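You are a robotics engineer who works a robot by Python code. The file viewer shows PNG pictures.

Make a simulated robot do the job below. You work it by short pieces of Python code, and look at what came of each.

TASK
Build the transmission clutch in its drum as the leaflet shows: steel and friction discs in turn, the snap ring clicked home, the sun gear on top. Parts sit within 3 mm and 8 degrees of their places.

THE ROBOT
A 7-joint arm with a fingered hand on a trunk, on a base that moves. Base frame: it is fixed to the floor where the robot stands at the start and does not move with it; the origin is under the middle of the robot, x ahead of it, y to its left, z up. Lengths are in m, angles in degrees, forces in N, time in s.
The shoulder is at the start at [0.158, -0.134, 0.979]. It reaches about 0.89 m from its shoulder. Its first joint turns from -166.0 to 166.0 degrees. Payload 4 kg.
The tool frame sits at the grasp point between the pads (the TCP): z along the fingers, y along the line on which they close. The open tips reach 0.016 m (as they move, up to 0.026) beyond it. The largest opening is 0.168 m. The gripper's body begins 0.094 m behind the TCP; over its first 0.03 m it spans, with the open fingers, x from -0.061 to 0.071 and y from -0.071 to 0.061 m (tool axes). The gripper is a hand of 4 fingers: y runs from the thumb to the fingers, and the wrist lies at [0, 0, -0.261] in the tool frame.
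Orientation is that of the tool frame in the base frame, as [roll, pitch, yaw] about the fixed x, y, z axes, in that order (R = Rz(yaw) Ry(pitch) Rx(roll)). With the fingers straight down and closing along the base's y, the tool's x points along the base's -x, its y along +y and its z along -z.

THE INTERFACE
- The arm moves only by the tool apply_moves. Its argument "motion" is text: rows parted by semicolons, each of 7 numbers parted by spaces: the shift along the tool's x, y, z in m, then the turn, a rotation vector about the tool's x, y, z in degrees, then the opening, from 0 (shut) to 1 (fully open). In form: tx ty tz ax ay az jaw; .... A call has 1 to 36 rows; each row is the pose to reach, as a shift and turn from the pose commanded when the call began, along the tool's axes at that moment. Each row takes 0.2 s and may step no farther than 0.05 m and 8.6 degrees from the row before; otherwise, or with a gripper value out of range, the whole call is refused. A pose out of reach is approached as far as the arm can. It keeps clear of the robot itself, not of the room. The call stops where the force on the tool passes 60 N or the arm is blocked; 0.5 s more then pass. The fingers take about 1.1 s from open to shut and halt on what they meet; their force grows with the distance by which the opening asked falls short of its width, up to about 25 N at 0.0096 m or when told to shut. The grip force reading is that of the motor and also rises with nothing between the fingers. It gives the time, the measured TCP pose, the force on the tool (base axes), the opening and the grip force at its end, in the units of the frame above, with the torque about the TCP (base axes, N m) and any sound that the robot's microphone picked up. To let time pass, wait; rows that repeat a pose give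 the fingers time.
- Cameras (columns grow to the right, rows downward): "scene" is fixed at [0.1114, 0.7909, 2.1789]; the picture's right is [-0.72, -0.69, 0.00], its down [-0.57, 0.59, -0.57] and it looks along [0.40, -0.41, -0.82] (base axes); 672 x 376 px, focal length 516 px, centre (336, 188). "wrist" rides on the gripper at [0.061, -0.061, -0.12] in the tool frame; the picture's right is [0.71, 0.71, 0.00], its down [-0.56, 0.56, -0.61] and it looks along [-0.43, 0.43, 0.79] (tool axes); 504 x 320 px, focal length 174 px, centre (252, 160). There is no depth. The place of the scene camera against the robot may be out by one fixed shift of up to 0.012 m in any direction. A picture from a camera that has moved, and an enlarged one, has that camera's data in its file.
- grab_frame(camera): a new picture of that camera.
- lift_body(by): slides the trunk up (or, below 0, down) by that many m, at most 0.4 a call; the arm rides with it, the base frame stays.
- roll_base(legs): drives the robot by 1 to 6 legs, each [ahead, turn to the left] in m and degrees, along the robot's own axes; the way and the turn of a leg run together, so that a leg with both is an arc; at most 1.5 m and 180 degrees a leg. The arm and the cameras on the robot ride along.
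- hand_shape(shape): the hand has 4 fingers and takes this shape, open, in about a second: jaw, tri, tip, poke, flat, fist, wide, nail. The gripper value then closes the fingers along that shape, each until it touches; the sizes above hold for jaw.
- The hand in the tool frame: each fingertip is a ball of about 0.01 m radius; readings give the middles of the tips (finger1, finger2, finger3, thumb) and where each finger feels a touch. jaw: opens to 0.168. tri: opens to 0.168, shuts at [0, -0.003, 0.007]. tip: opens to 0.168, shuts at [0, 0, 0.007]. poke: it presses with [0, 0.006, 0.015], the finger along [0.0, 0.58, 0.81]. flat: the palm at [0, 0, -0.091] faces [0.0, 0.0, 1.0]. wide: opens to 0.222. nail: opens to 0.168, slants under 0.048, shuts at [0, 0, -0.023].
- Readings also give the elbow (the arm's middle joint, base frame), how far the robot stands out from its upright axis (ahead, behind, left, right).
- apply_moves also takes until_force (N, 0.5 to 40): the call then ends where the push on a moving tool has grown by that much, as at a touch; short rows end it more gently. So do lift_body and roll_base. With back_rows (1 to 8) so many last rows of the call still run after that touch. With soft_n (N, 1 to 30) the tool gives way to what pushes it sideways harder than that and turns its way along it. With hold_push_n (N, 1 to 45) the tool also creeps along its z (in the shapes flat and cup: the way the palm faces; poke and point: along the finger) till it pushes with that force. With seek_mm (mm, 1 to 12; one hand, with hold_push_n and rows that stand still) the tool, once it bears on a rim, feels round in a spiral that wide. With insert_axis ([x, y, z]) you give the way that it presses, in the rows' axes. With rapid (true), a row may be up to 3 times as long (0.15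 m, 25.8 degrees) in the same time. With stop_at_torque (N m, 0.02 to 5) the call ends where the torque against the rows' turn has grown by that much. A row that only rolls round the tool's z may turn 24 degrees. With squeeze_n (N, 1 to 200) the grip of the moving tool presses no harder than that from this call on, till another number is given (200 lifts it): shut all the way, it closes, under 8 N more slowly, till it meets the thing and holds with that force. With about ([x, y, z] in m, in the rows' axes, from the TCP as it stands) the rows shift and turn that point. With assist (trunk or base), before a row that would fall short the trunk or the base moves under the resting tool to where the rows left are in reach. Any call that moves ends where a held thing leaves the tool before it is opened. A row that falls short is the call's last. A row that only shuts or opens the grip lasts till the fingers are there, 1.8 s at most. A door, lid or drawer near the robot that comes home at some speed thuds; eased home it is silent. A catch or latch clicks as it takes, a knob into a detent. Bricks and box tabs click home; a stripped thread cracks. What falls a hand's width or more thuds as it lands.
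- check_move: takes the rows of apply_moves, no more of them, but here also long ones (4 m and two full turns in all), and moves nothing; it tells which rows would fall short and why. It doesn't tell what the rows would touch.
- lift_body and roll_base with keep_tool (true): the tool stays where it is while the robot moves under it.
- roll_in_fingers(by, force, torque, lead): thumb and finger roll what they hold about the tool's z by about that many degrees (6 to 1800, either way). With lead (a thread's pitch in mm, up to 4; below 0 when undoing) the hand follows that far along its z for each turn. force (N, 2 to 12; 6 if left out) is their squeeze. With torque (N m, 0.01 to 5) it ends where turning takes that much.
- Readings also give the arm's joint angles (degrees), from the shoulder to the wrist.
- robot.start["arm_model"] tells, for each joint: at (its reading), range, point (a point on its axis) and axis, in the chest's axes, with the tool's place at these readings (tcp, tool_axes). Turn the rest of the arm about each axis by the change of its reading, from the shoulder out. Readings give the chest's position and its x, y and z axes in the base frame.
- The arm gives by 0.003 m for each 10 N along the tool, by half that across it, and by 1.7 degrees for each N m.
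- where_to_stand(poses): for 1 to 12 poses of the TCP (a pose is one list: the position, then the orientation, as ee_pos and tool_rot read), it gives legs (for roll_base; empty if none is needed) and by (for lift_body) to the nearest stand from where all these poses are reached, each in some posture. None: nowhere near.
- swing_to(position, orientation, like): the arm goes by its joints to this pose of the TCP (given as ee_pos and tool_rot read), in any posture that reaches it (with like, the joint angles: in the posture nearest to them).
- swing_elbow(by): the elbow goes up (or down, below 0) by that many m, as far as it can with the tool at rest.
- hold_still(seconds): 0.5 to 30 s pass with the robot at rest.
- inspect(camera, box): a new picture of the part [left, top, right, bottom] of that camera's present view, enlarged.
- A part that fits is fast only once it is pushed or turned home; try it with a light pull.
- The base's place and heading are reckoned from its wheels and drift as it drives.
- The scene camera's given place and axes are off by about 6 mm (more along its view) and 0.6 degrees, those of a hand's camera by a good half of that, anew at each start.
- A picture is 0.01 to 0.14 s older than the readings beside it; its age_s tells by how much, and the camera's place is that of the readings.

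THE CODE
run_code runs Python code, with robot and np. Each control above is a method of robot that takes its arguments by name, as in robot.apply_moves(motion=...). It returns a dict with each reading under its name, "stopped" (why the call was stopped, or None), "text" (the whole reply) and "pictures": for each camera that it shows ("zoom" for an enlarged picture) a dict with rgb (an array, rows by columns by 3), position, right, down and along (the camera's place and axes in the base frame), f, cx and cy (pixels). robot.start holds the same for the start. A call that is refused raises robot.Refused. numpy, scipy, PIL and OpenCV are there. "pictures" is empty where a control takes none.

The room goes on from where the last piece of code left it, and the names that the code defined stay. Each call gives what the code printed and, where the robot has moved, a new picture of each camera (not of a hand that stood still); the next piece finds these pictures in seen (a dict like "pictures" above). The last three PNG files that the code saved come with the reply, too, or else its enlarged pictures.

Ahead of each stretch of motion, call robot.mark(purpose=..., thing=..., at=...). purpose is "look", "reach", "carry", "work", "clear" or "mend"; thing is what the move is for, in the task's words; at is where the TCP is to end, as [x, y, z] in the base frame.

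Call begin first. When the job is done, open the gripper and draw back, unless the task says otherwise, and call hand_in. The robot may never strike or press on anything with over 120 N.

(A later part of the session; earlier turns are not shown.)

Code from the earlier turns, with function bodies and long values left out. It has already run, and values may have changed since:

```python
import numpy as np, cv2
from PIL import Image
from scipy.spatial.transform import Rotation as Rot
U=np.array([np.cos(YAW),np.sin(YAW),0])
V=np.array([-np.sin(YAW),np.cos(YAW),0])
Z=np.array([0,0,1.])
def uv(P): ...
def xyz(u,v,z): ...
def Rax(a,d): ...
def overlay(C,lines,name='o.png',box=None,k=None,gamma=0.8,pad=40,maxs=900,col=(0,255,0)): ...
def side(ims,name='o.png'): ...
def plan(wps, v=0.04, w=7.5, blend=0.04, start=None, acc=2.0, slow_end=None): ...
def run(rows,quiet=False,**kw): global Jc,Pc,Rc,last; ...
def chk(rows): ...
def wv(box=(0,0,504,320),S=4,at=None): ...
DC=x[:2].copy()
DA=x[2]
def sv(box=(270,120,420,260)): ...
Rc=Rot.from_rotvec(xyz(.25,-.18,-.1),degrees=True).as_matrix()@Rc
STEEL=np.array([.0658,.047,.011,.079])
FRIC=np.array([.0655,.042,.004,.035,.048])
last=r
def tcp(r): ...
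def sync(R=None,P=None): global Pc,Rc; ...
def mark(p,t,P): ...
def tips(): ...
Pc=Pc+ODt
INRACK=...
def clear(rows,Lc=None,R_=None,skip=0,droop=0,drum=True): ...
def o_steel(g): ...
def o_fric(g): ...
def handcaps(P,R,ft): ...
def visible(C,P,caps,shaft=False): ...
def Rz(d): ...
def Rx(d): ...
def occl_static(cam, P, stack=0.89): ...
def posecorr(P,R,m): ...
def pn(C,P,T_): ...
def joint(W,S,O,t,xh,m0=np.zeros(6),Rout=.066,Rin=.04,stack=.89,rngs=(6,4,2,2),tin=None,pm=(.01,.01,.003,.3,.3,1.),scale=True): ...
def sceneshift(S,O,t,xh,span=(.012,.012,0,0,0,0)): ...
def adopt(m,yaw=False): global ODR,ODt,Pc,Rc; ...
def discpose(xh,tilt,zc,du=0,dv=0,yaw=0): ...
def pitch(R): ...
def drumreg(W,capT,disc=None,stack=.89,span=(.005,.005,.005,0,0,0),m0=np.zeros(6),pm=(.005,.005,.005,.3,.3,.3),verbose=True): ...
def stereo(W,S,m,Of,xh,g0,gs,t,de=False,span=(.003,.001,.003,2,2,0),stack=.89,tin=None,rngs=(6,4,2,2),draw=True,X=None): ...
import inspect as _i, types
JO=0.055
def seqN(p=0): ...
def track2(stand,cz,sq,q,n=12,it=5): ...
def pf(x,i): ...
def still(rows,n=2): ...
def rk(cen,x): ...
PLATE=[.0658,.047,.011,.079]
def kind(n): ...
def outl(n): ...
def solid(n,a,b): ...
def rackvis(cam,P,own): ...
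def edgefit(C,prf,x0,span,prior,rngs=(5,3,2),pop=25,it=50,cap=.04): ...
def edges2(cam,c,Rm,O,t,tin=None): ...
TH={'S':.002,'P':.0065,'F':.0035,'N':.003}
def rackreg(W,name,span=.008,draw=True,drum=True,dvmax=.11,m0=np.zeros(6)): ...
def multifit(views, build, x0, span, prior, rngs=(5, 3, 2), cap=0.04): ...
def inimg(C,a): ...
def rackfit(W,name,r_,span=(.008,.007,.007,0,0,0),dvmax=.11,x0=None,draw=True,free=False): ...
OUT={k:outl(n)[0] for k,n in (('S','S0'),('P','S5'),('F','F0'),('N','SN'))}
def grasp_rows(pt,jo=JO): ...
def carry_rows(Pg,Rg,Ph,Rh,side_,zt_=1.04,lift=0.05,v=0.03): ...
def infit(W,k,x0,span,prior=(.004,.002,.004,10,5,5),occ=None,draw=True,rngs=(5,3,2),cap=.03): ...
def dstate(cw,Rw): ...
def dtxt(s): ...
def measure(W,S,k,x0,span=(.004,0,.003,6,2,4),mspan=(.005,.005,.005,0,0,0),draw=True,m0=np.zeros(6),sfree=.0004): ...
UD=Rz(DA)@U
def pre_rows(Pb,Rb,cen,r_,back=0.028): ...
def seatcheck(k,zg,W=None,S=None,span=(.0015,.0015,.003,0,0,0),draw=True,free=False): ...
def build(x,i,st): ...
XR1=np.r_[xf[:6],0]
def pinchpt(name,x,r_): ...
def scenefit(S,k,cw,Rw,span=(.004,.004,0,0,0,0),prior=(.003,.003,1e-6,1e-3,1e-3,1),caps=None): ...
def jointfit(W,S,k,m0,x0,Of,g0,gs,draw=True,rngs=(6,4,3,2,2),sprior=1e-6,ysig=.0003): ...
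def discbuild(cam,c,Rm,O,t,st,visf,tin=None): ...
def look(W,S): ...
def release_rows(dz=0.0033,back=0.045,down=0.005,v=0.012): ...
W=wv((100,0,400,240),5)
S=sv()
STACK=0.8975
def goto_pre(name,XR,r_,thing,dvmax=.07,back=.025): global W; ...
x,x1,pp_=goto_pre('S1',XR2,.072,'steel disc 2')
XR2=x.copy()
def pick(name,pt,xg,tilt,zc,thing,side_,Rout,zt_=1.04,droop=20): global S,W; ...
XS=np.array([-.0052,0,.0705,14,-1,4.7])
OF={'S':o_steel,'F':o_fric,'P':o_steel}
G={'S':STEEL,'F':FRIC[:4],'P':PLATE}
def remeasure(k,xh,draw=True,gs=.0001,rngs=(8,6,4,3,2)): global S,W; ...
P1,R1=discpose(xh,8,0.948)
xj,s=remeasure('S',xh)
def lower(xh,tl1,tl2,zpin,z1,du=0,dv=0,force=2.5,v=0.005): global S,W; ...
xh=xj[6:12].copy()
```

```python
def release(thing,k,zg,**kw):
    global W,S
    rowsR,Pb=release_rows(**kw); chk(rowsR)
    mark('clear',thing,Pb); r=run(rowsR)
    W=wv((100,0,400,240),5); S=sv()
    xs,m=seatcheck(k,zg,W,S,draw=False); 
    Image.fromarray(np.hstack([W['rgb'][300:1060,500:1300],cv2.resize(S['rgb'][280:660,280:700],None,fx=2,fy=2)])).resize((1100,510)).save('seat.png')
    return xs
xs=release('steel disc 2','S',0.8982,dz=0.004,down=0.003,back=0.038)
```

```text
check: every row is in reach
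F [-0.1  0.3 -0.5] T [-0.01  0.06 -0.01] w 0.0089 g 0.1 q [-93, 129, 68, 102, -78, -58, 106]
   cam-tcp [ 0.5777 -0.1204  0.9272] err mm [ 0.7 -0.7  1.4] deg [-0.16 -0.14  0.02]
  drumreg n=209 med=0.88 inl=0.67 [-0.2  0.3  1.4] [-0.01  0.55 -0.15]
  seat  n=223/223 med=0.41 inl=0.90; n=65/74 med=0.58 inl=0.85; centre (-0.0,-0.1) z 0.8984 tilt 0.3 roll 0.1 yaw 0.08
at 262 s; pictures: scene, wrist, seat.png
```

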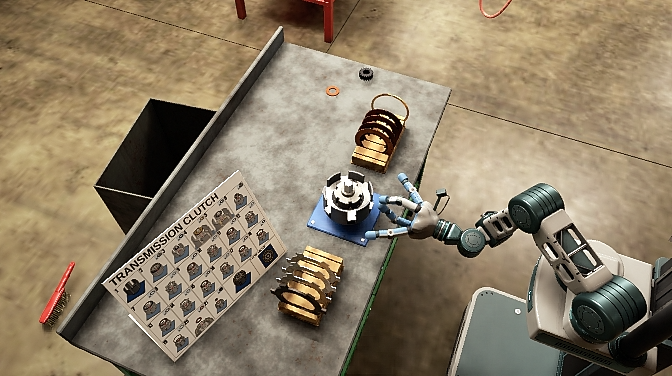

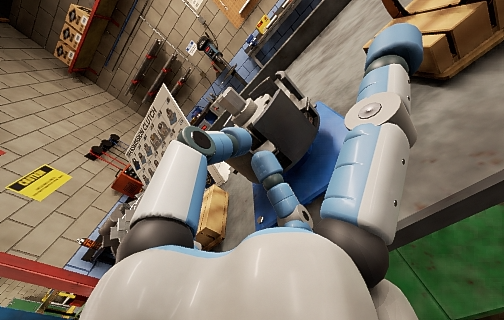

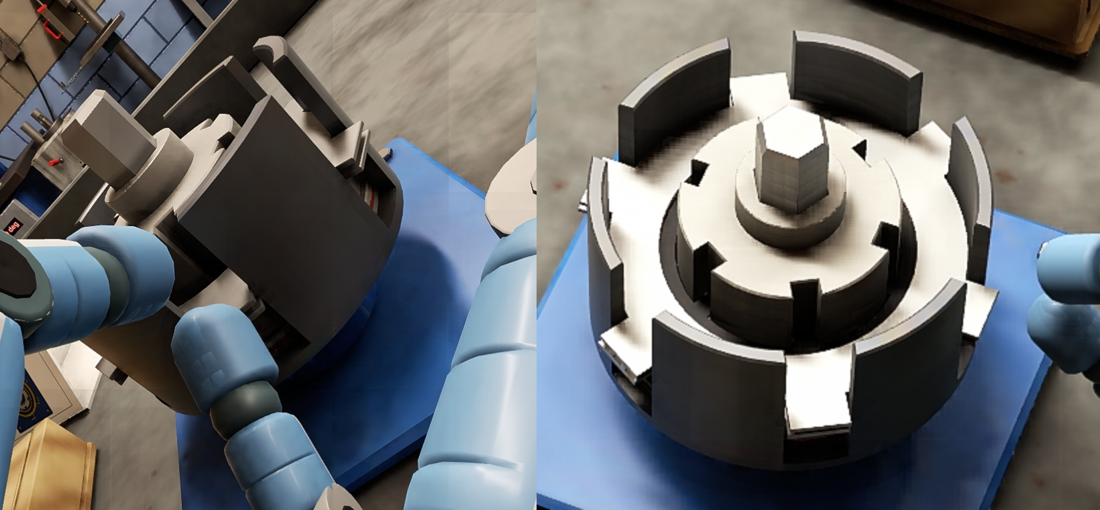

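```python
STACK=0.8994; TOPONLY=False
XR1[:3]+=[.0005,-.0005,0]
x,x1,pp_=goto_pre('F1',XR1,.0615,'friction disc 2')
```

```text
clear hand 23@16 rows 17
check: every row is in reach
F [ 0.3 -0.4 -0.3] T [ 0.02 -0.01 -0.02] w 0.0098 g 0.1 q [-37, 83, 44, 62, -32, 47, 73]
   cam-tcp [ 0.6458 -0.3434  0.9666] err mm [1.  1.9 1.2] deg [ 0.15 -0.33  0.23]
  rack  n=477/529 med=1.08 inl=0.55; [-1.  -0.5 -3.7] [-0.97 -0.25  0.38] -0.0 | own  n=154/194 med=0.83 inl=0.63; [-1.2 -0.6 -3.8] [-1.32  0.22  0.38]
  pinch point in tool mm [array([ 2.2,  2.8, 31.7]), array([ 2.3,  3.3, 31.7])]
at 266 s; pictures: scene, wrist, o.png
```

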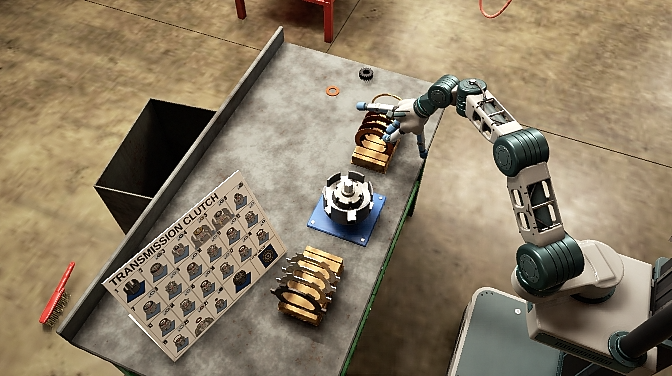

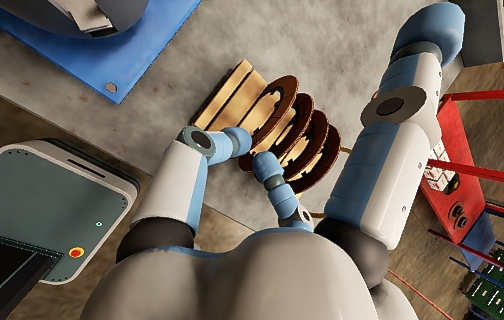

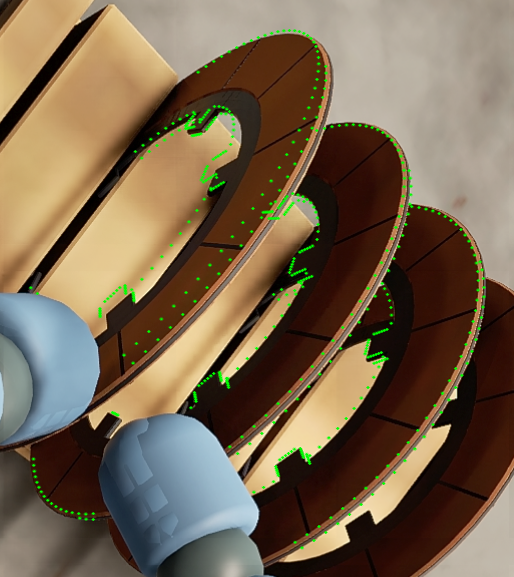

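```python
def ownfit(W,name,r_,x0,span=(.002,.005,.002,1.5,6,2),draw=True):
    caps=handcaps(Pc,Rc,last['fingertips']);k=kind(name)
    def build(x,i,st): return discbuild(W['position'],*rk(INRACK[name][0],x),OUT[k],TH[k],st,lambda a:rackvis(W['position']-xyz(*x0[:3]),a-xyz(*x0[:3]),name)&visible(W,a,caps)&inimg(W,a))
    x,txt,L=multifit([W],build,np.array(x0[:6]),span,[.001,.003,.0007,1,4,2],cap=.025)
    pt=pinchpt(name,x,r_);print('  own',txt,(x[:3]*1000).round(1),x[3:6].round(2),'pinch in tool',((pt-Pc)@Rc*1000).round(1))
    if draw: overlay(W,L,'o.png',k=1.4,pad=50,gamma=.7)
    return x,pt
xo,pt=ownfit(W,'F1',.0615,x)
```

```text
own  n=184/191 med=0.71 inl=0.68; [ 1.3 -3.  -7.5] [1.52 1.9  1.  ] pinch in tool [-0.4  7.7 36.2]
at 266 s; pictures: o.png
```

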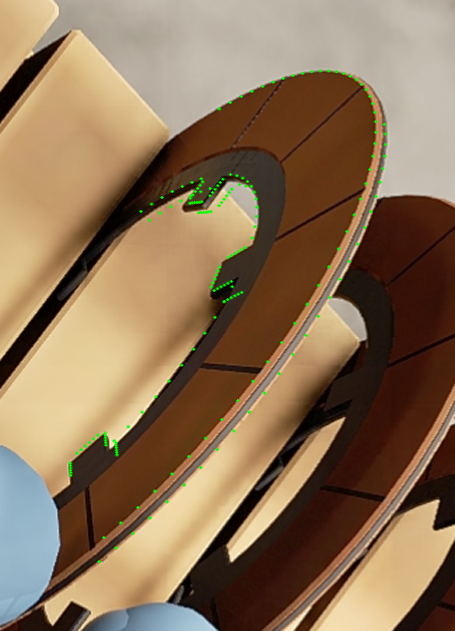

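```python
def othersfit(W,names,x0,span=(.004,.004,.003,0,0,0)):
    caps=handcaps(Pc,Rc,last['fingertips'])
    def build(x,i,st):
        X=[];T=[];S_=[]
        for k,n in enumerate(names):
            a,b,s=discbuild(W['position'],*rk(INRACK[n][0],x),OUT[kind(n)],TH[kind(n)],None if st is None else st[k],lambda a:rackvis(W['position']-xyz(*x[:3]),a-xyz(*x[:3]),n)&visible(W,a,caps)&inimg(W,a))
            X.append(a);T.append(b);S_.append(s)
        return np.vstack(X),np.vstack(T),S_
    x,txt,L=multifit([W],build,np.array(x0[:6]),span,[.003,.003,.002,.5,.5,.3],cap=.025);print('  others',txt,(x[:3]*1000).round(1),x[3:6].round(2));return x,L
def ownfit(W,name,r_,x0,span=(0,.004,0,2,7,3),draw=True,extra=[]):
    caps=handcaps(Pc,Rc,last['fingertips']);k=kind(name)
    def build(x,i,st): return discbuild(W['position'],*rk(INRACK[name][0],x),OUT[k],TH[k],st,lambda a:rackvis(W['position']-xyz(*x0[:3]),a-xyz(*x0[:3]),name)&visible(W,a,caps)&inimg(W,a))
    x,txt,L=multifit([W],build,np.array(x0[:6]),span,[.0003,.003,.0001,2,4,2],cap=.025)
    pt=pinchpt(name,x,r_);print('  own',txt,(x[:3]*1000).round(1),x[3:6].round(2),'pinch in tool',((pt-Pc)@Rc*1000).round(1))
    if draw: overlay(W,L+extra,'o.png',k=1.4,pad=50,gamma=.7)
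    return x,pt
for TOPONLY in (False,True):
    xr,Lr=othersfit(W,['F2','F3','F4'],XR1)
    xo,pt=ownfit(W,'F1',.0615,xr,extra=Lr)
```

```text
others  n=443/469 med=0.97 inl=0.59; [-1.6  1.  -2.4] [-1.81 -0.04  0.38]
  own  n=191/197 med=1.30 inl=0.48; [-1.5 -1.5 -2.4] [-0.94  1.14  0.82] pinch in tool [ 2.4  5.4 30.3]
  others  n=315/320 med=1.02 inl=0.57; [-1.9  0.8 -1.1] [-1.62 -1.03  0.13]
  own  n=132/133 med=0.97 inl=0.62; [-2.2 -1.7 -1.1] [-1.16  0.51  0.87] pinch in tool [ 2.7  5.  28.8]
at 266 s; pictures: o.png
```

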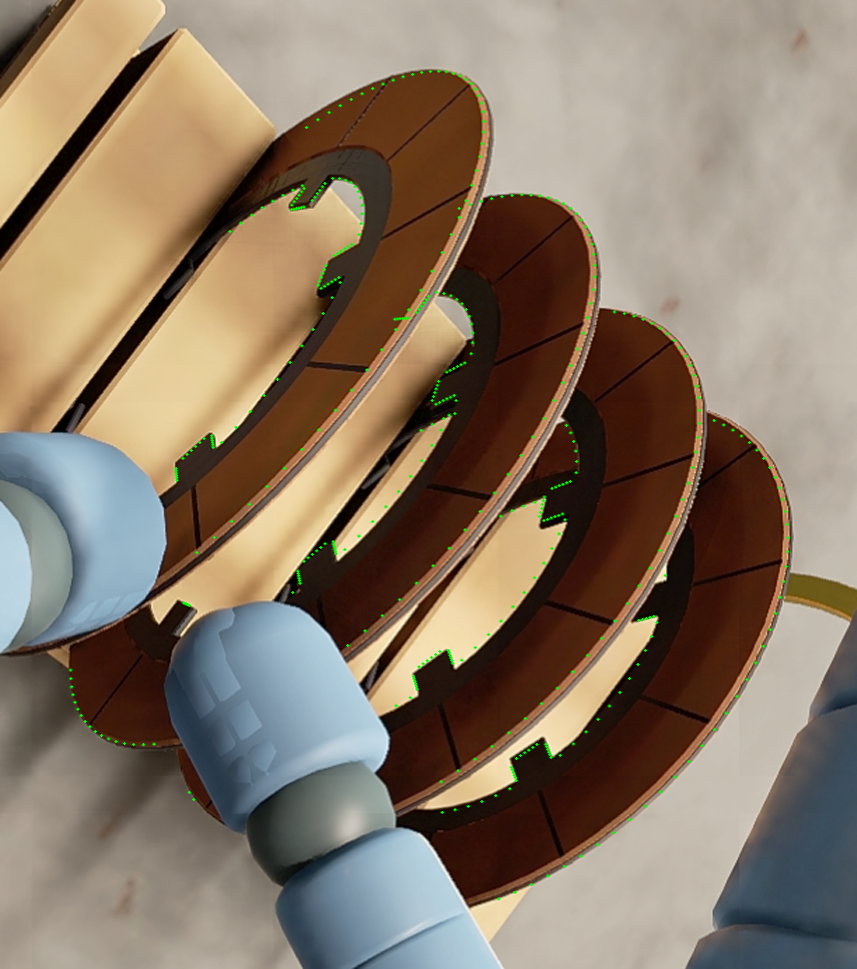

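```python
TOPONLY=False
S1=sv((320,80,430,185))
caps=handcaps(Pc,Rc,last['fingertips'])
def scenelean(S1,n,x0=np.zeros(6),caps=None):
    def build(x,i,st): return discbuild(S1['position'],*rk(INRACK[n][0],x),OUT[kind(n)],TH[kind(n)],st,lambda a:rackvis(S1['position'],a,n)&visible(S1,a,caps)&inimg(S1,a),tin=.0012 if n[0]=='F' else None)
    x,txt,L=multifit([S1],build,x0,[0,.004,0,0,5,0],[.0005,.003,1e-6,2,4,2],cap=.025);print(n,txt,(x[:3]*1000).round(1),x[3:].round(2));return x,L[0]
RS={n:scenelean(S1,n,caps=caps) for n in ('F1','F2','F3')}
overlay(S1,[RS[n][1] for n in RS],'o.png',k=2.5,pad=40,gamma=.6);
```

```text
F1  n=267/267 med=0.41 inl=0.92; [ 0.2 -0.6  0. ] [0.23 1.63 0.08]
F2  n=156/156 med=0.45 inl=0.90; [-0.2  0.9 -0. ] [ 0.03 -0.51  0.39]
F3  n=131/131 med=0.41 inl=0.95; [ 0.   0.4 -0. ] [-0.1  -1.02  0.03]
at 266 s; pictures: o.png
```

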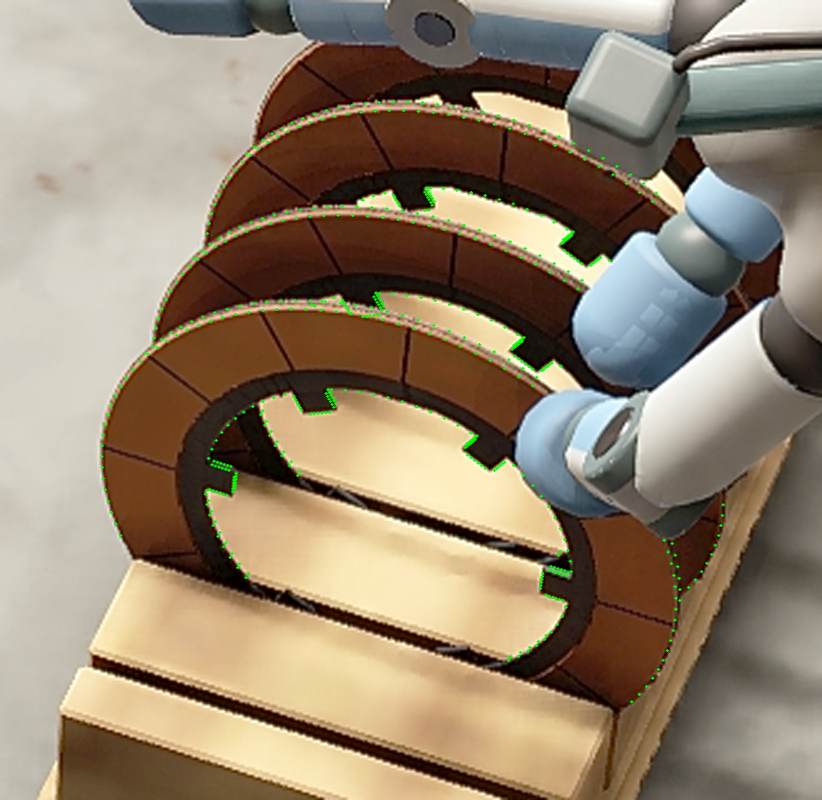

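```python
def handreg(W,RS,x0,span=(.003,.003,.003,0,0,0),draw=True,prior=(.003,.003,.003,.3,.3,.3)):
    caps=handcaps(Pc,Rc,last['fingertips']);names=list(RS);piv=Pc.copy()
    def pose(n,x):
        c,Rm=rk(INRACK[n][0],RS[n][0]);D=Rot.from_rotvec(xyz(*x[3:6]),degrees=True).as_matrix();return piv+D@(c-piv)+xyz(*x[:3]),D@Rm
    def build(x,i,st):
        X=[];T=[];S_=[]
        for k,n in enumerate(names):
            a,b,s=discbuild(W['position'],*pose(n,x),OUT[kind(n)],TH[kind(n)],None if st is None else st[k],lambda a:rackvis(W['position']-xyz(*x[:3]),a-xyz(*x[:3]),n)&visible(W,a,caps)&inimg(W,a),tin=.0012 if n[0]=='F' else None)
            X.append(a);T.append(b);S_.append(s)
        return np.vstack(X),np.vstack(T),S_
    x,txt,L=multifit([W],build,np.array(x0[:6]),span,prior,cap=.025);print('  hand',txt,(x[:3]*1000).round(1),x[3:6].round(2))
    if draw: overlay(W,L,'o.png',k=1.2,pad=40,gamma=.7)
    return x,lambda n:pose(n,x)
xr,pf_=handreg(W,RS,np.r_[-.0015,.001,-.0035,0,0,0])
E120=np.array([np.cos(np.radians(120)),np.sin(np.radians(120)),0])
c,Rm=pf_('F1'); pt=c+Rm@E120*.0615; print(((pt-Pc)@Rc*1000).round(1))
```

```text
hand  n=511/517 med=0.70 inl=0.77; [-0.7 -0.4 -1.1] [0.07 0.95 0.32]
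[ 2.2  4.8 29.8]
at 266 s; pictures: o.png
```

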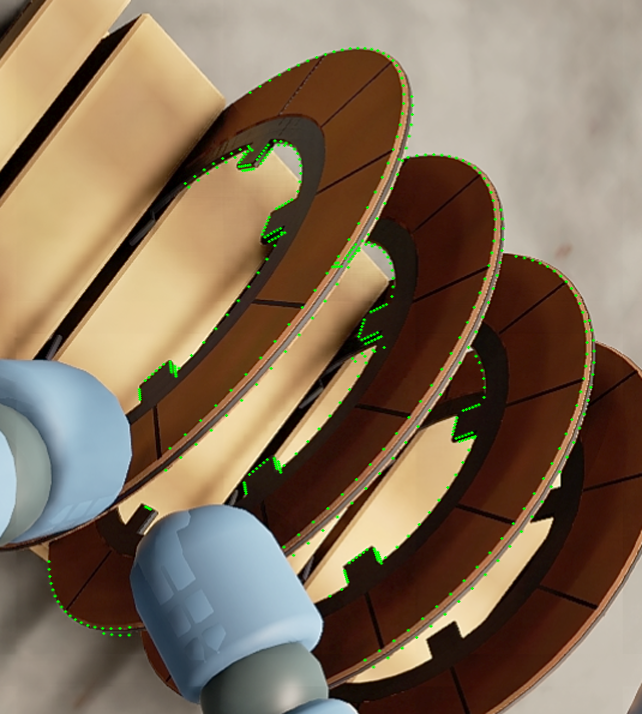

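```python
XH1=xr.copy()
pt=c+Rm@E120*.0595
XF=np.array([-.0018,0,.0585,3,0,2.5]); TOPONLY=True
if pick('F1',pt,XF,10,0.958,'friction disc 2',0,.066,droop=10):
    m,xh,s=measure(W,S,'F',XF,span=(.003,0,.003,3,0,3),draw=False,sfree=.002)
    xj,s=jointfit(W,S,'F',m,xh[:6],o_fric,FRIC[:4],[.0001]*4,sprior=.001,ysig=.0005)
```

```text
clear hand 37@19 disc 28@15 rows 20
check: every row is in reach
F [-0.3  1.4  0.9] T [0.05 0.02 0.02] w 0.0005 g 24.9 q [-35, 80, 48, 60, -31, 45, 72] | touch: [None, [0.0001, 0.0001, 0.0052], None, [0.0006, -0.0015, 0.0064]]
   cam-tcp [ 0.6599 -0.3482  0.9441] err mm [ 0.8  1.7 -0.9] deg [ 0.23 -0.3   0.31]
   tips [0.0005, 0.0072, 0.0046] [-0.0005, -0.008, 0.0061]
F [ 0.  0. -1.] T [-0.01  0.05  0.  ] w 0.0011 g 24.6 q [-70, 106, 46, 118, -57, -49, 126] | touch: [None, [0.0001, 0.0001, 0.0058], None, [-0.0001, -0.0022, 0.0049]]
   cam-tcp [ 0.6265 -0.1164  0.9687] err mm [-0.2  0.  -0.3] deg [0.01 0.06 0.26]
   tips [-0.0002, 0.006, 0.0053] [-0.0005, -0.008, 0.0061]
  drumreg n=118 med=0.41 inl=0.84 [-0.2  0.8 -0.3] [ 0.12  0.22 -0.05]
  scene only  n=277/277 med=0.26 inl=0.88; [-2.5 -1.  55.6] [ 6.58 -0.07  2.05]
  both  n=150/153 med=0.55 inl=0.86; n=277/277 med=0.27 inl=0.89; [-2.   0.  56.3] [ 6.45 -0.06  2.12] scene shift [-0.3 -0.2]
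   centre (-3.1,1.1) z 0.9545 tilt 13.7 roll -0.1 yaw -0.43
  joint  n=148/154 med=0.51 inl=0.87; n=277/277 med=0.27 inl=0.90; n=121/122 med=0.42 inl=0.85; n=180/181 med=0.60 inl=0.87;
   m [-0.3  0.8 -0.1] [ 0.14  0.28 -0.07] held [-1.9 -1.3 56.4] [ 6.45 -0.07  2.13] rest [-0.25  0.09  0.07  0.03 65.02 41.49  3.99 34.98]
    centre (-2.9,0.9) z 0.9559 tilt 13.7 roll -0.1 yaw -0.44
at 273 s; pictures: scene, wrist, o.png
```

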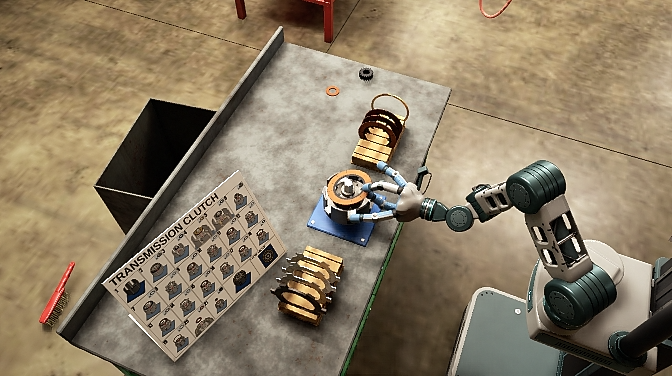

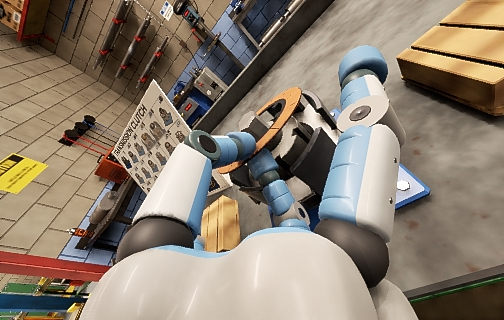

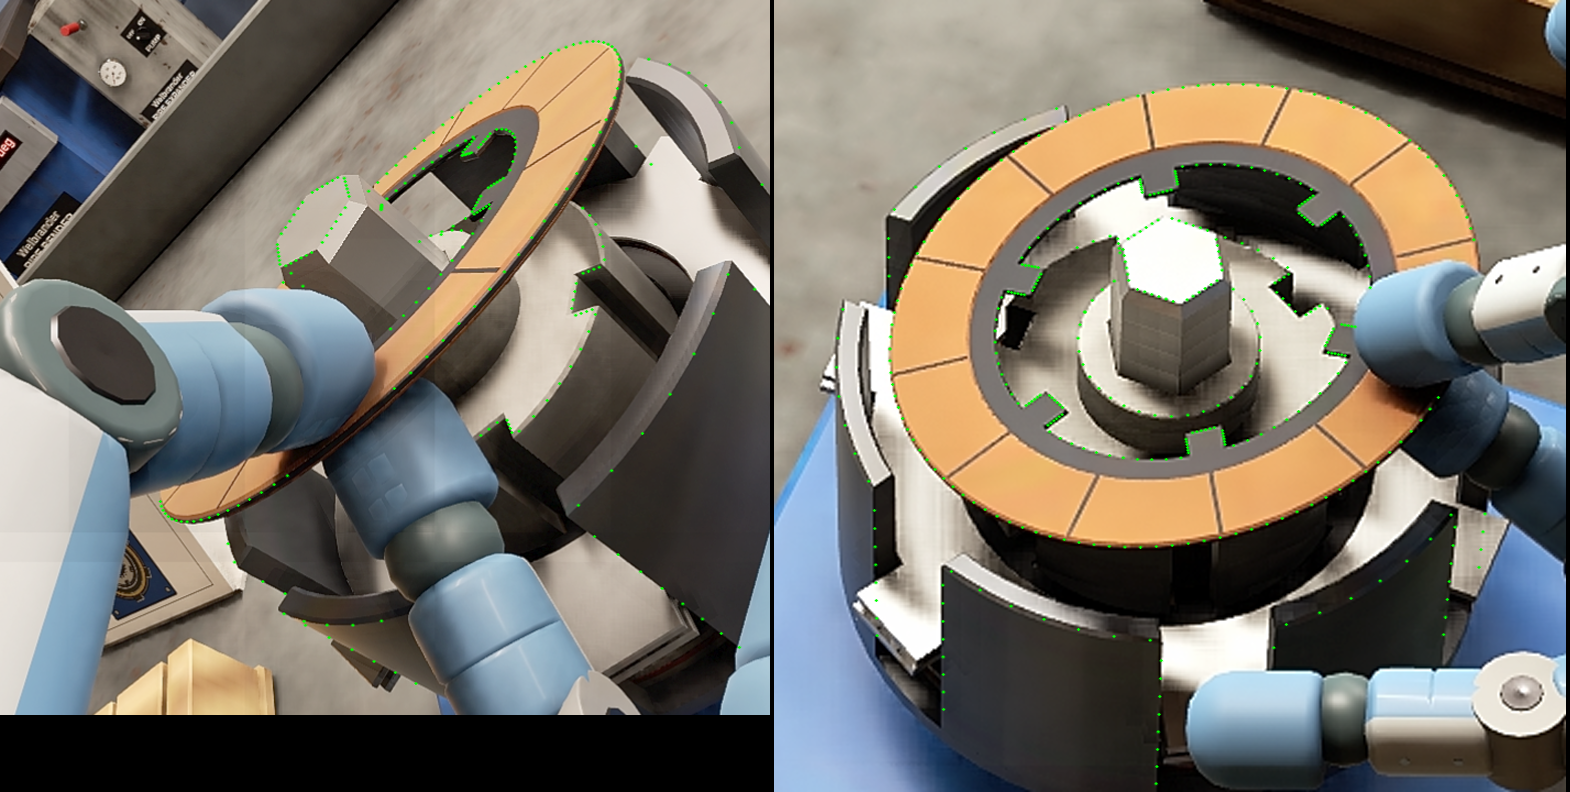

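```python
src=_i.getsource(jointfit).replace("tin=x[15] if k=='F' else None","tin=None").replace("Of(g),x[14]","Of(g),TH[k]"); exec(src)
xj,s=jointfit(W,S,'F',xj[:6],xh[:6],o_fric,FRIC[:4],[.0001]*4,sprior=.001,ysig=.002,draw=False)
adopt(xj[:6]); xh=xj[6:12].copy()
P1,R1=discpose(xh,9,0.9395,0.0004); Pm_,Rm_=discpose(xh,10,0.948,0.0004); print(uv(P1),pitch(R1))
r=run(still(plan([(Pm_,Rm_,0),(P1,R1,0)],v=0.007,w=2,blend=.003,acc=1,slow_end=1),3))
def remeasure(k,xh,draw=True,gs=.0001,rngs=(8,6,4,3,2)):
    global W,S
    W=wv((100,0,400,240),5); S=sv()
    return jointfit(W,S,k,np.zeros(6),xh,OF[k],G[k],[gs]*len(G[k]),sprior=.001,ysig=.002,rngs=rngs,draw=draw)
xj,s=remeasure('F',xh)
```

```text
joint  n=147/153 med=0.54 inl=0.88; n=277/277 med=0.29 inl=0.90; n=121/122 med=0.44 inl=0.85; n=179/180 med=0.59 inl=0.88;
   m [-0.2  0.8 -0.1] [ 0.14  0.29 -0.07] held [-1.9 -0.  56.2] [ 6.46 -0.06  2.12] rest [-0.25  0.09  2.6  -0.   65.02 41.49  3.99 34.98]
    centre (-3.2,1.0) z 0.9547 tilt 13.7 roll -0.1 yaw -0.45
[ 0.6291 -0.1171  0.9486] 2.537549245507619
F [ 0.   0.6 -0.9] T [ 0.04  0.07 -0.02] w 0.0011 g 25.0 q [-75, 112, 58, 107, -67, -52, 117] | touch: [None, [0.0, 0.0, 0.006], None, [0.0004, -0.0026, 0.0046]]
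   cam-tcp [ 0.6302 -0.1177  0.9487] err mm [ 1.1 -0.6  0.1] deg [-0.03 -0.42  0.18]
  joint  n=152/154 med=0.54 inl=0.88; n=281/281 med=0.35 inl=0.85; n=121/128 med=0.39 inl=0.81; n=196/196 med=0.59 inl=0.84;
   m [ 0.6 -1.2 -0.4] [ 0.02 -0.07 -0.12] held [-1.9 -0.1 56.1] [ 6.73 -0.05  1.79] rest [-0.22  0.18  2.6   0.   65.   41.49  3.99 34.86]
    centre (0.9,-1.4) z 0.9390 tilt 9.2 roll 0.0 yaw -0.45
at 275 s; pictures: scene, wrist, o.png
```

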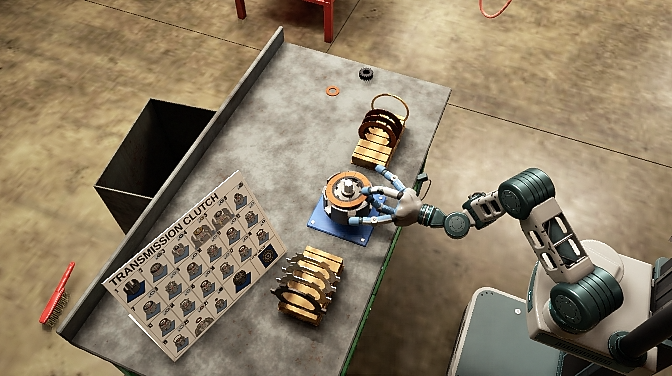

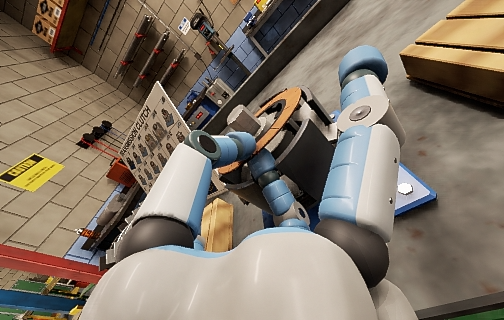

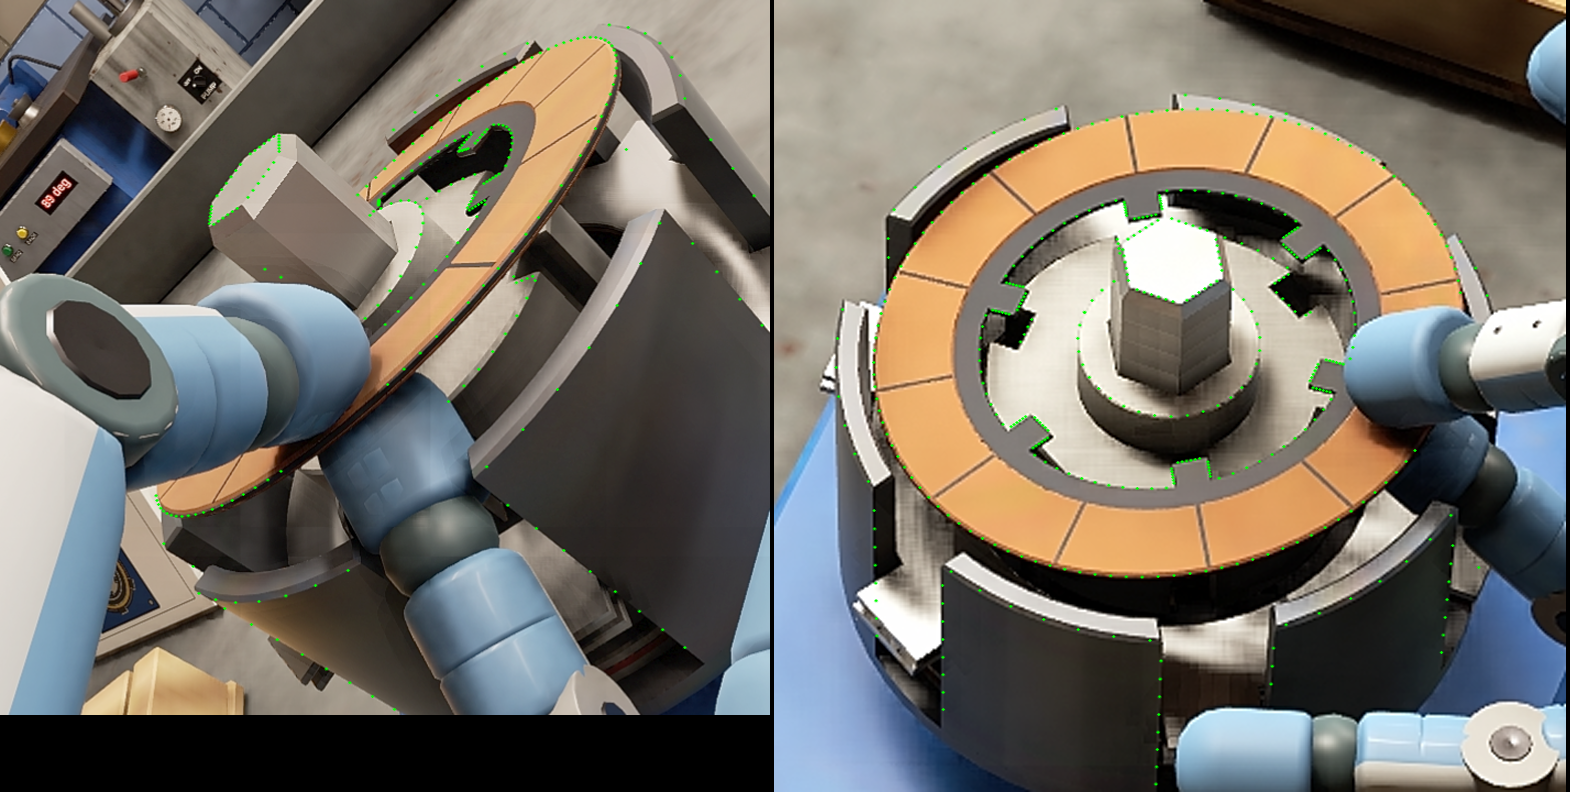

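```python
adopt(xj[:6]); xh=xj[6:12].copy()
def zc_of(xh,tl,zpin): return zpin-xh[2]*np.sin(np.radians(tl))
P1,R1=discpose(xh,9,0.9378,0.0004); P2,R2=discpose(xh,9,0.932,0.0004); P3,R3=discpose(xh,9,zc_of(xh,9,0.9362),0.0)
rows=plan([(P1,R1,0),(P2,R2,0),(P3,R3,0)],v=0.003,w=1,blend=0.001,acc=1,slow_end=1)
r=run(still(rows,2),until_force=2.5)
xj,s=remeasure('F',xh)
```

```text
F [-1.3 -0.2  2.4] T [-0.   0.1  0. ] w 0.0011 g 24.9 q [-76, 112, 60, 106, -68, -51, 116] STOP stopped in row 7: the force on the tool changed by as much as was asked; th | touch: [None, [-0.0006, -0.0003, 0.0052], None, [-0.0001, -0.0018, 0.0048]]
   cam-tcp [ 0.6287 -0.1179  0.936 ] err mm [-0.1 -0.5 -0.4] deg [-0.17  0.04  0.34]
  joint  n=132/132 med=0.46 inl=0.84; n=246/246 med=0.32 inl=0.87; n=134/136 med=0.32 inl=0.81; n=229/231 med=0.47 inl=0.86;
   m [0.1 0.8 1.1] [ 0.19  0.42 -0.33] held [-2.1 -0.1 56. ] [6.78 0.05 2.41] rest [-0.23  0.24  2.6   0.   65.02 41.47  3.99 34.98]
    centre (-0.1,0.5) z 0.9277 tilt 9.5 roll -0.2 yaw 0.61
at 277 s; pictures: scene, wrist, o.png
```

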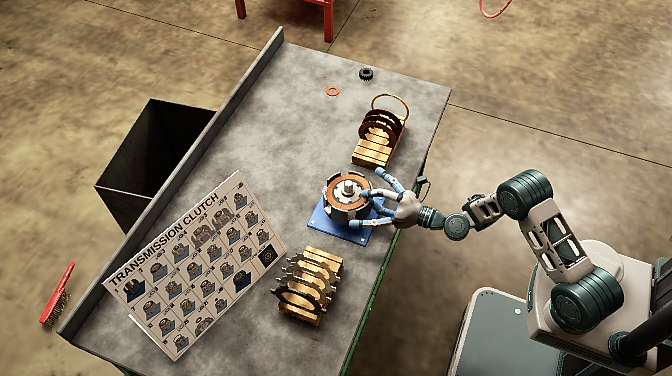

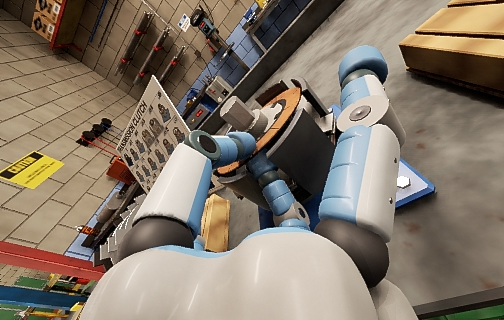

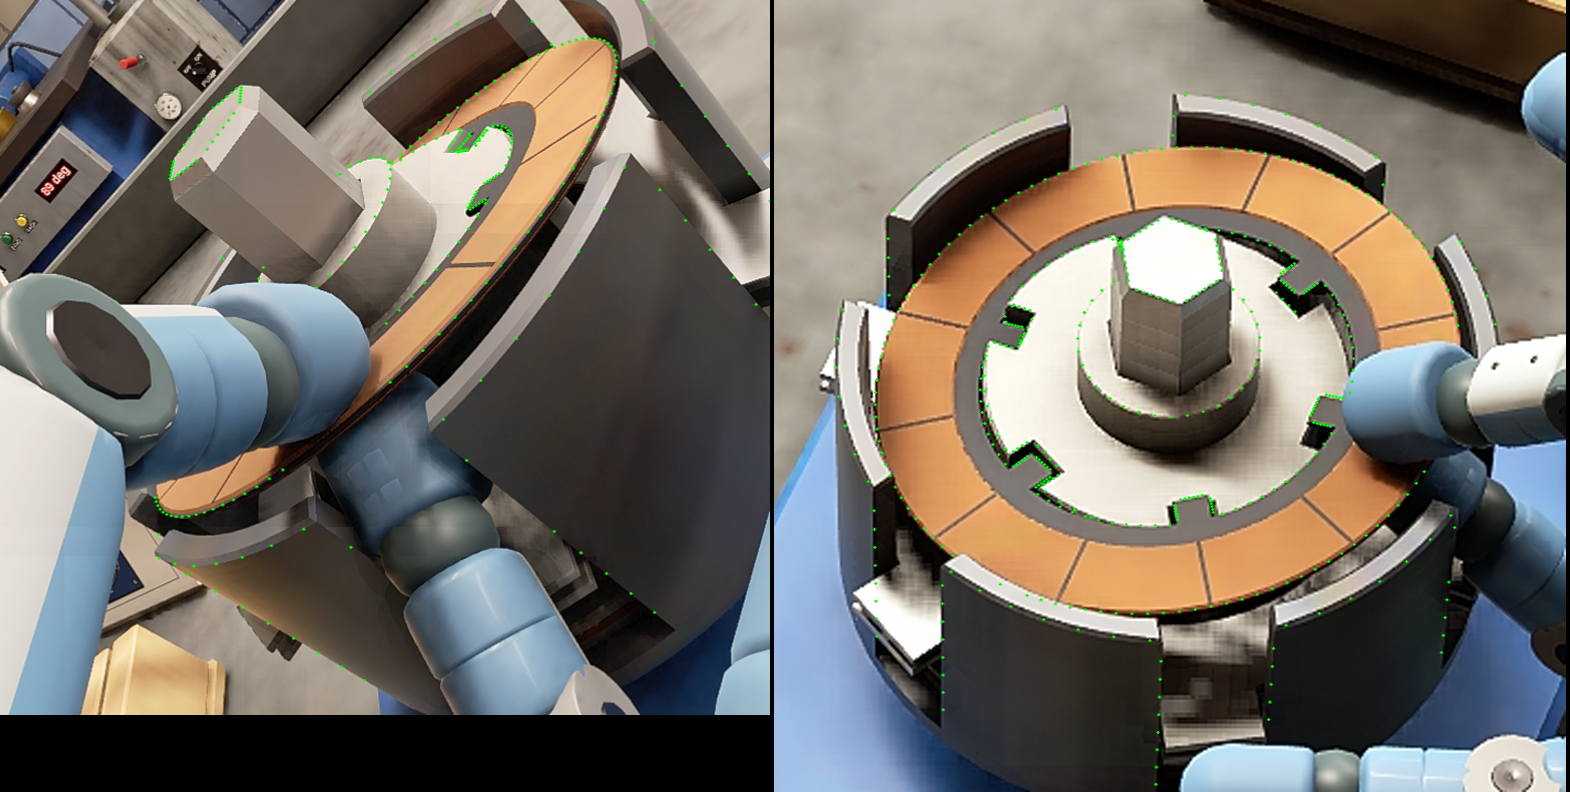

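```python
sync(R=R3,P=Pc); adopt(xj[:6]); xh=xj[6:12].copy()
VD=np.cross(Z,UD)
def handat(pin,R0,dp): 
    R=Rax(VD,dp)@R0; return pin-R[:,2]*0.006,R
pin0=Pc+Rc[:,2]*0.006; R0=Rc.copy(); print(uv(pin0),pitch(Rc))
mark('work','friction disc 2',handat(pin0-UD*0.0095-Z*0.0095,R0,12)[0])
PA,RA=handat(pin0-UD*0.0018,R0,0.5)
r=run([(PA,RA,0),(PA,RA,0)])
rows=[(*handat(pin0-UD*(0.0018+0.0077*t)-Z*0.0095*t**1.2,R0,0.5+11.5*t),0) for t in np.linspace(0,1,8)[1:]]
r=run(rows,squeeze_n=4,until_force=12)
W=wv((100,0,400,240),5); S=sv(); look(W,S)
```

```text
[ 0.6348 -0.1173  0.9368] 2.6856580124726968
F [ 2.1 -1.7 -1.9] T [-0.03  0.08  0.  ] w 0.0011 g 25.0 q [-76, 112, 60, 106, -68, -51, 116] | touch: [None, [-0.0005, -0.0003, 0.0058], None, [0.0009, -0.0017, 0.0055]]
   cam-tcp [ 0.6287 -0.1164  0.9371] err mm [ 1.7  0.7 -0.1] deg [-0.39 -0.59  0.74]
F [0.5 0.1 0.3] T [-0.01 -0.02 -0.01] w 0.0001 g 4.0 q [-66, 102, 45, 120, -52, -45, 127] | touch: [None, [0.0007, 0.001, 0.0066], None, [0.0002, -0.0015, 0.007]]
   cam-tcp [ 0.6216 -0.1179  0.9293] err mm [ 2.  -0.8  0.5] deg [-0.16 -0.69  0.92]
at 279 s; pictures: scene, wrist, o.png
```

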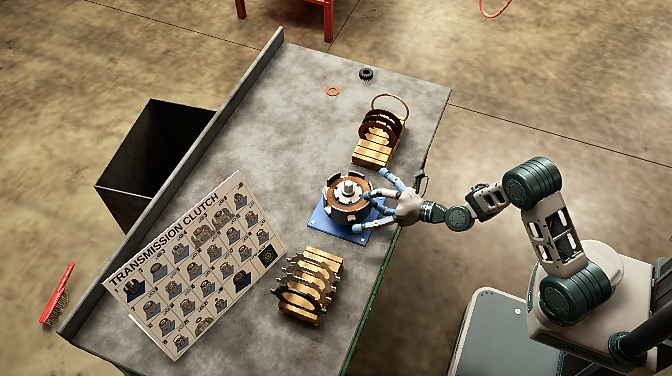

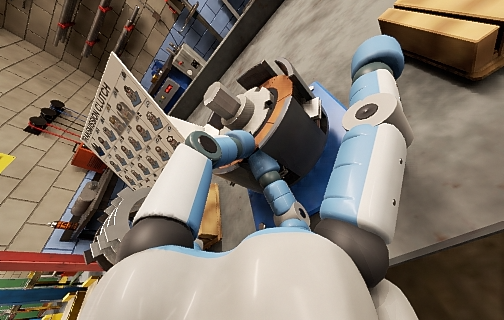

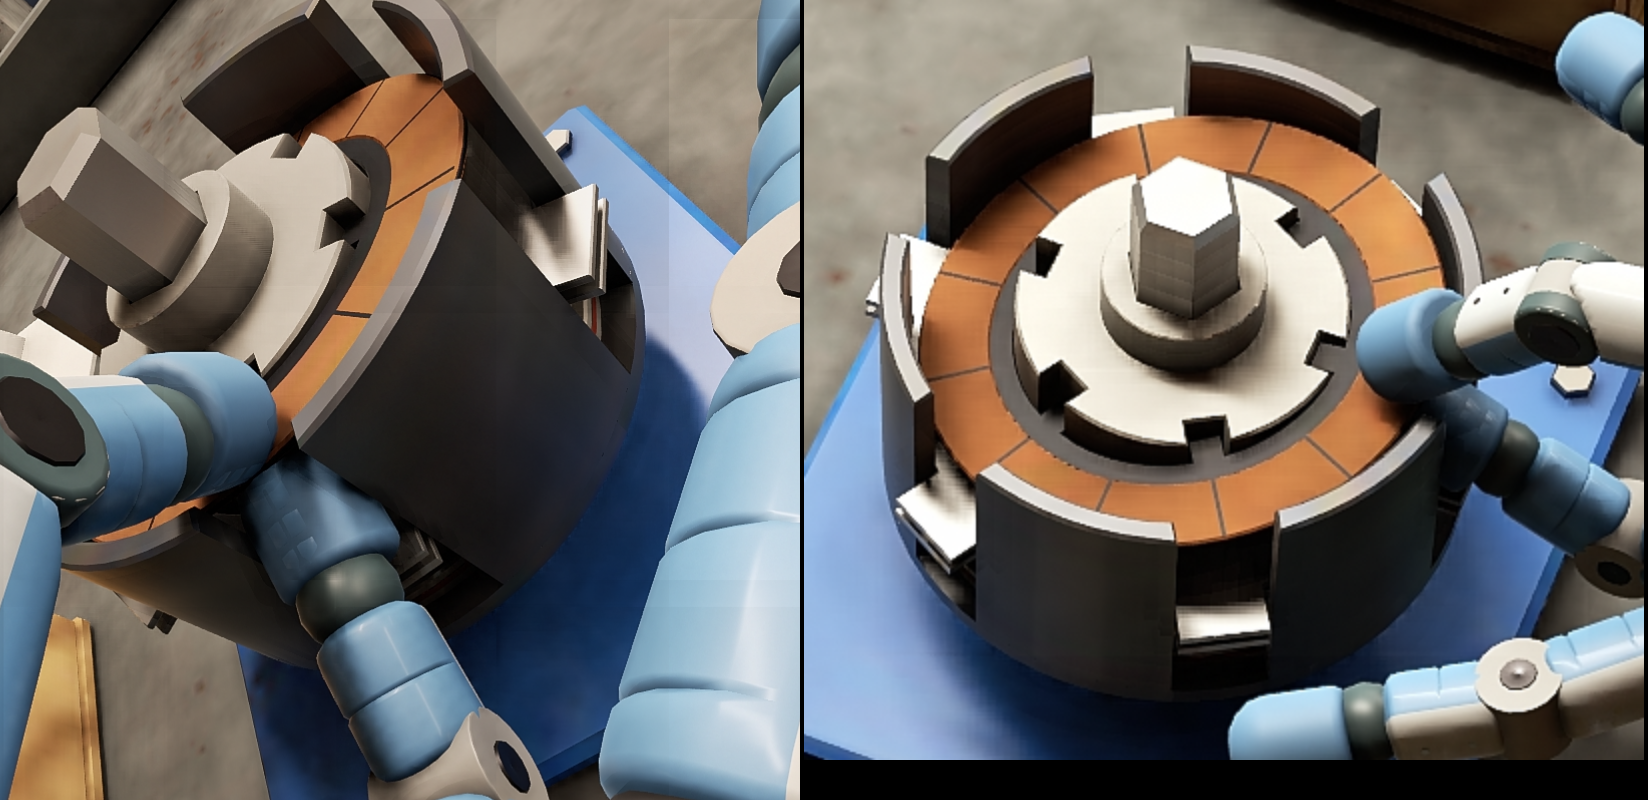

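```python
xs=release('friction disc 2','F',0.9007,dz=0.0033,down=0.003,back=0.035)
```

```text
check: every row is in reach
F [-0.3 -0.2  0. ] T [ 0.01 -0.02 -0.03] w 0.0087 g 0.0 q [-71, 112, 45, 124, -58, -44, 120]
   cam-tcp [ 0.586  -0.1169  0.9299] err mm [1.4 0.5 0.8] deg [-0.14 -0.61  0.83]
  drumreg n=233 med=0.75 inl=0.70 [1.4 0.5 0.6] [-0.12 -0.18  0.41]
  seat  n=108/163 med=0.59 inl=0.69; n=28/53 med=0.79 inl=0.64; centre (-1.2,1.4) z 0.9017 tilt -1.9 roll -2.2 yaw -1.52
at 281 s; pictures: scene, wrist, seat.png
```

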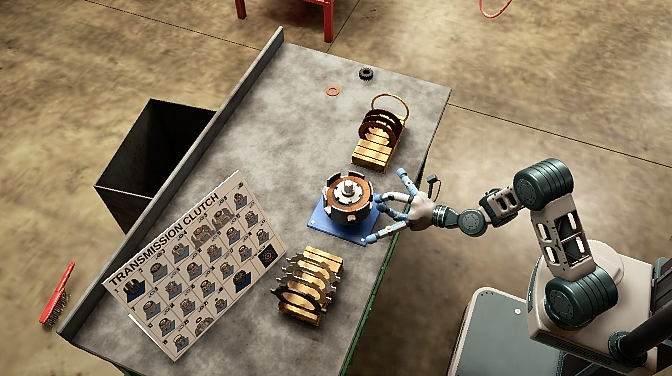

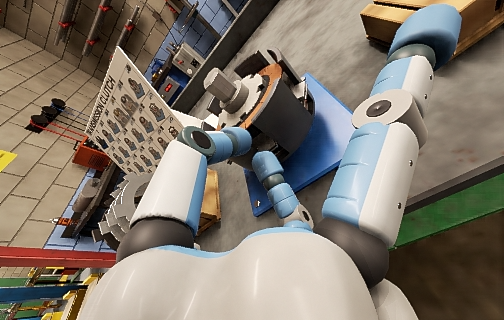

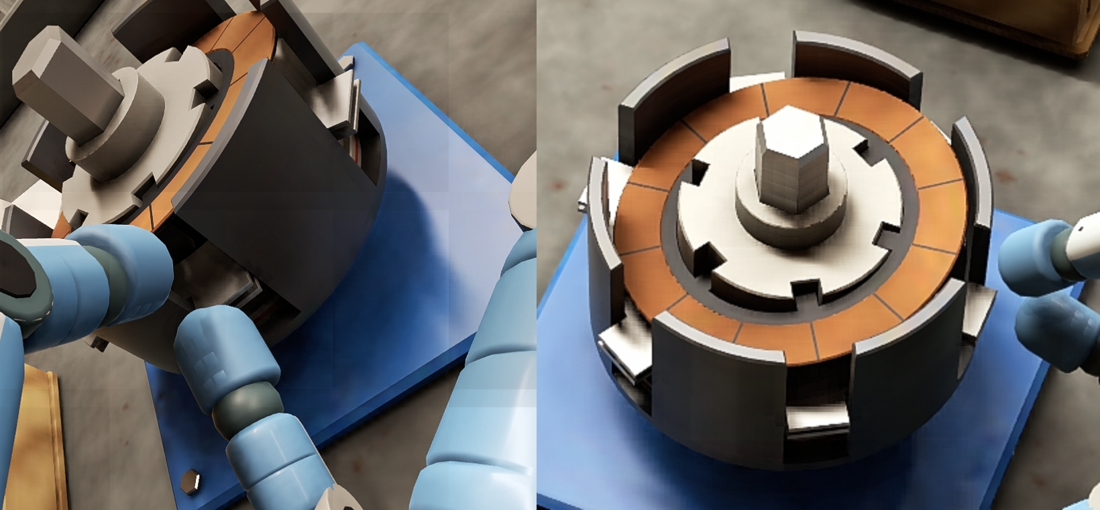

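```python
def posefit(k,x0,W,S,span=(.001,.001,.005,5,3,0),draw=True):
    ft=last['fingertips']
    m,X,C=drumreg(W,handcaps(np.zeros(3),np.eye(3),ft),None,x0[2],span=(.003,.003,.003,0,0,0));P,R=posecorr(Pc,Rc,m)
    W2=dict(W);W2.update(position=P+R@C['position'],right=R@C['right'],down=R@C['down'],along=R@C['along']);vs=[S,W2]
    caps=handcaps(P,R,ft)
    def pf(x): return xyz(DC[0]+x[0],DC[1]+x[1],x[2]),Rz(DA+x[5])@Rax(V,x[3])@Rax(U,x[4])@np.c_[-U,-V,Z]
    def build(x,i,st): return discbuild(vs[i]['position'],*pf(x),OUT[k],TH[k],st,lambda a:visible(vs[i],a,caps)&inimg(vs[i],a)&~occl_static(vs[i]['position'],a,STACK-.003))
    x,txt,L=multifit(vs,build,np.array(x0,float),span,[.002,.002,.005,5,5,1],cap=.05)
    print('  pose',txt,dtxt(dstate(*pf(x))))
    if draw: side([overlay(vs[i],[L[i]],None,k=2.3 if i==0 else 1.5,pad=40) for i in range(len(vs))])
    return x,m,pf(x)
xs,m,(cw,Rw)=posefit('F',[0,0,.918,8,0,0],W,S)
```

```text
drumreg n=231 med=0.78 inl=0.69 [1.4 0.4 0.6] [-0.12 -0.18  0.42]
  pose  n=201/201 med=0.43 inl=0.91; n=88/91 med=0.60 inl=0.76; centre (-0.7,0.7) z 0.9170 tilt 9.9 roll 1.2 yaw 0.97
at 281 s; pictures: o.png
```

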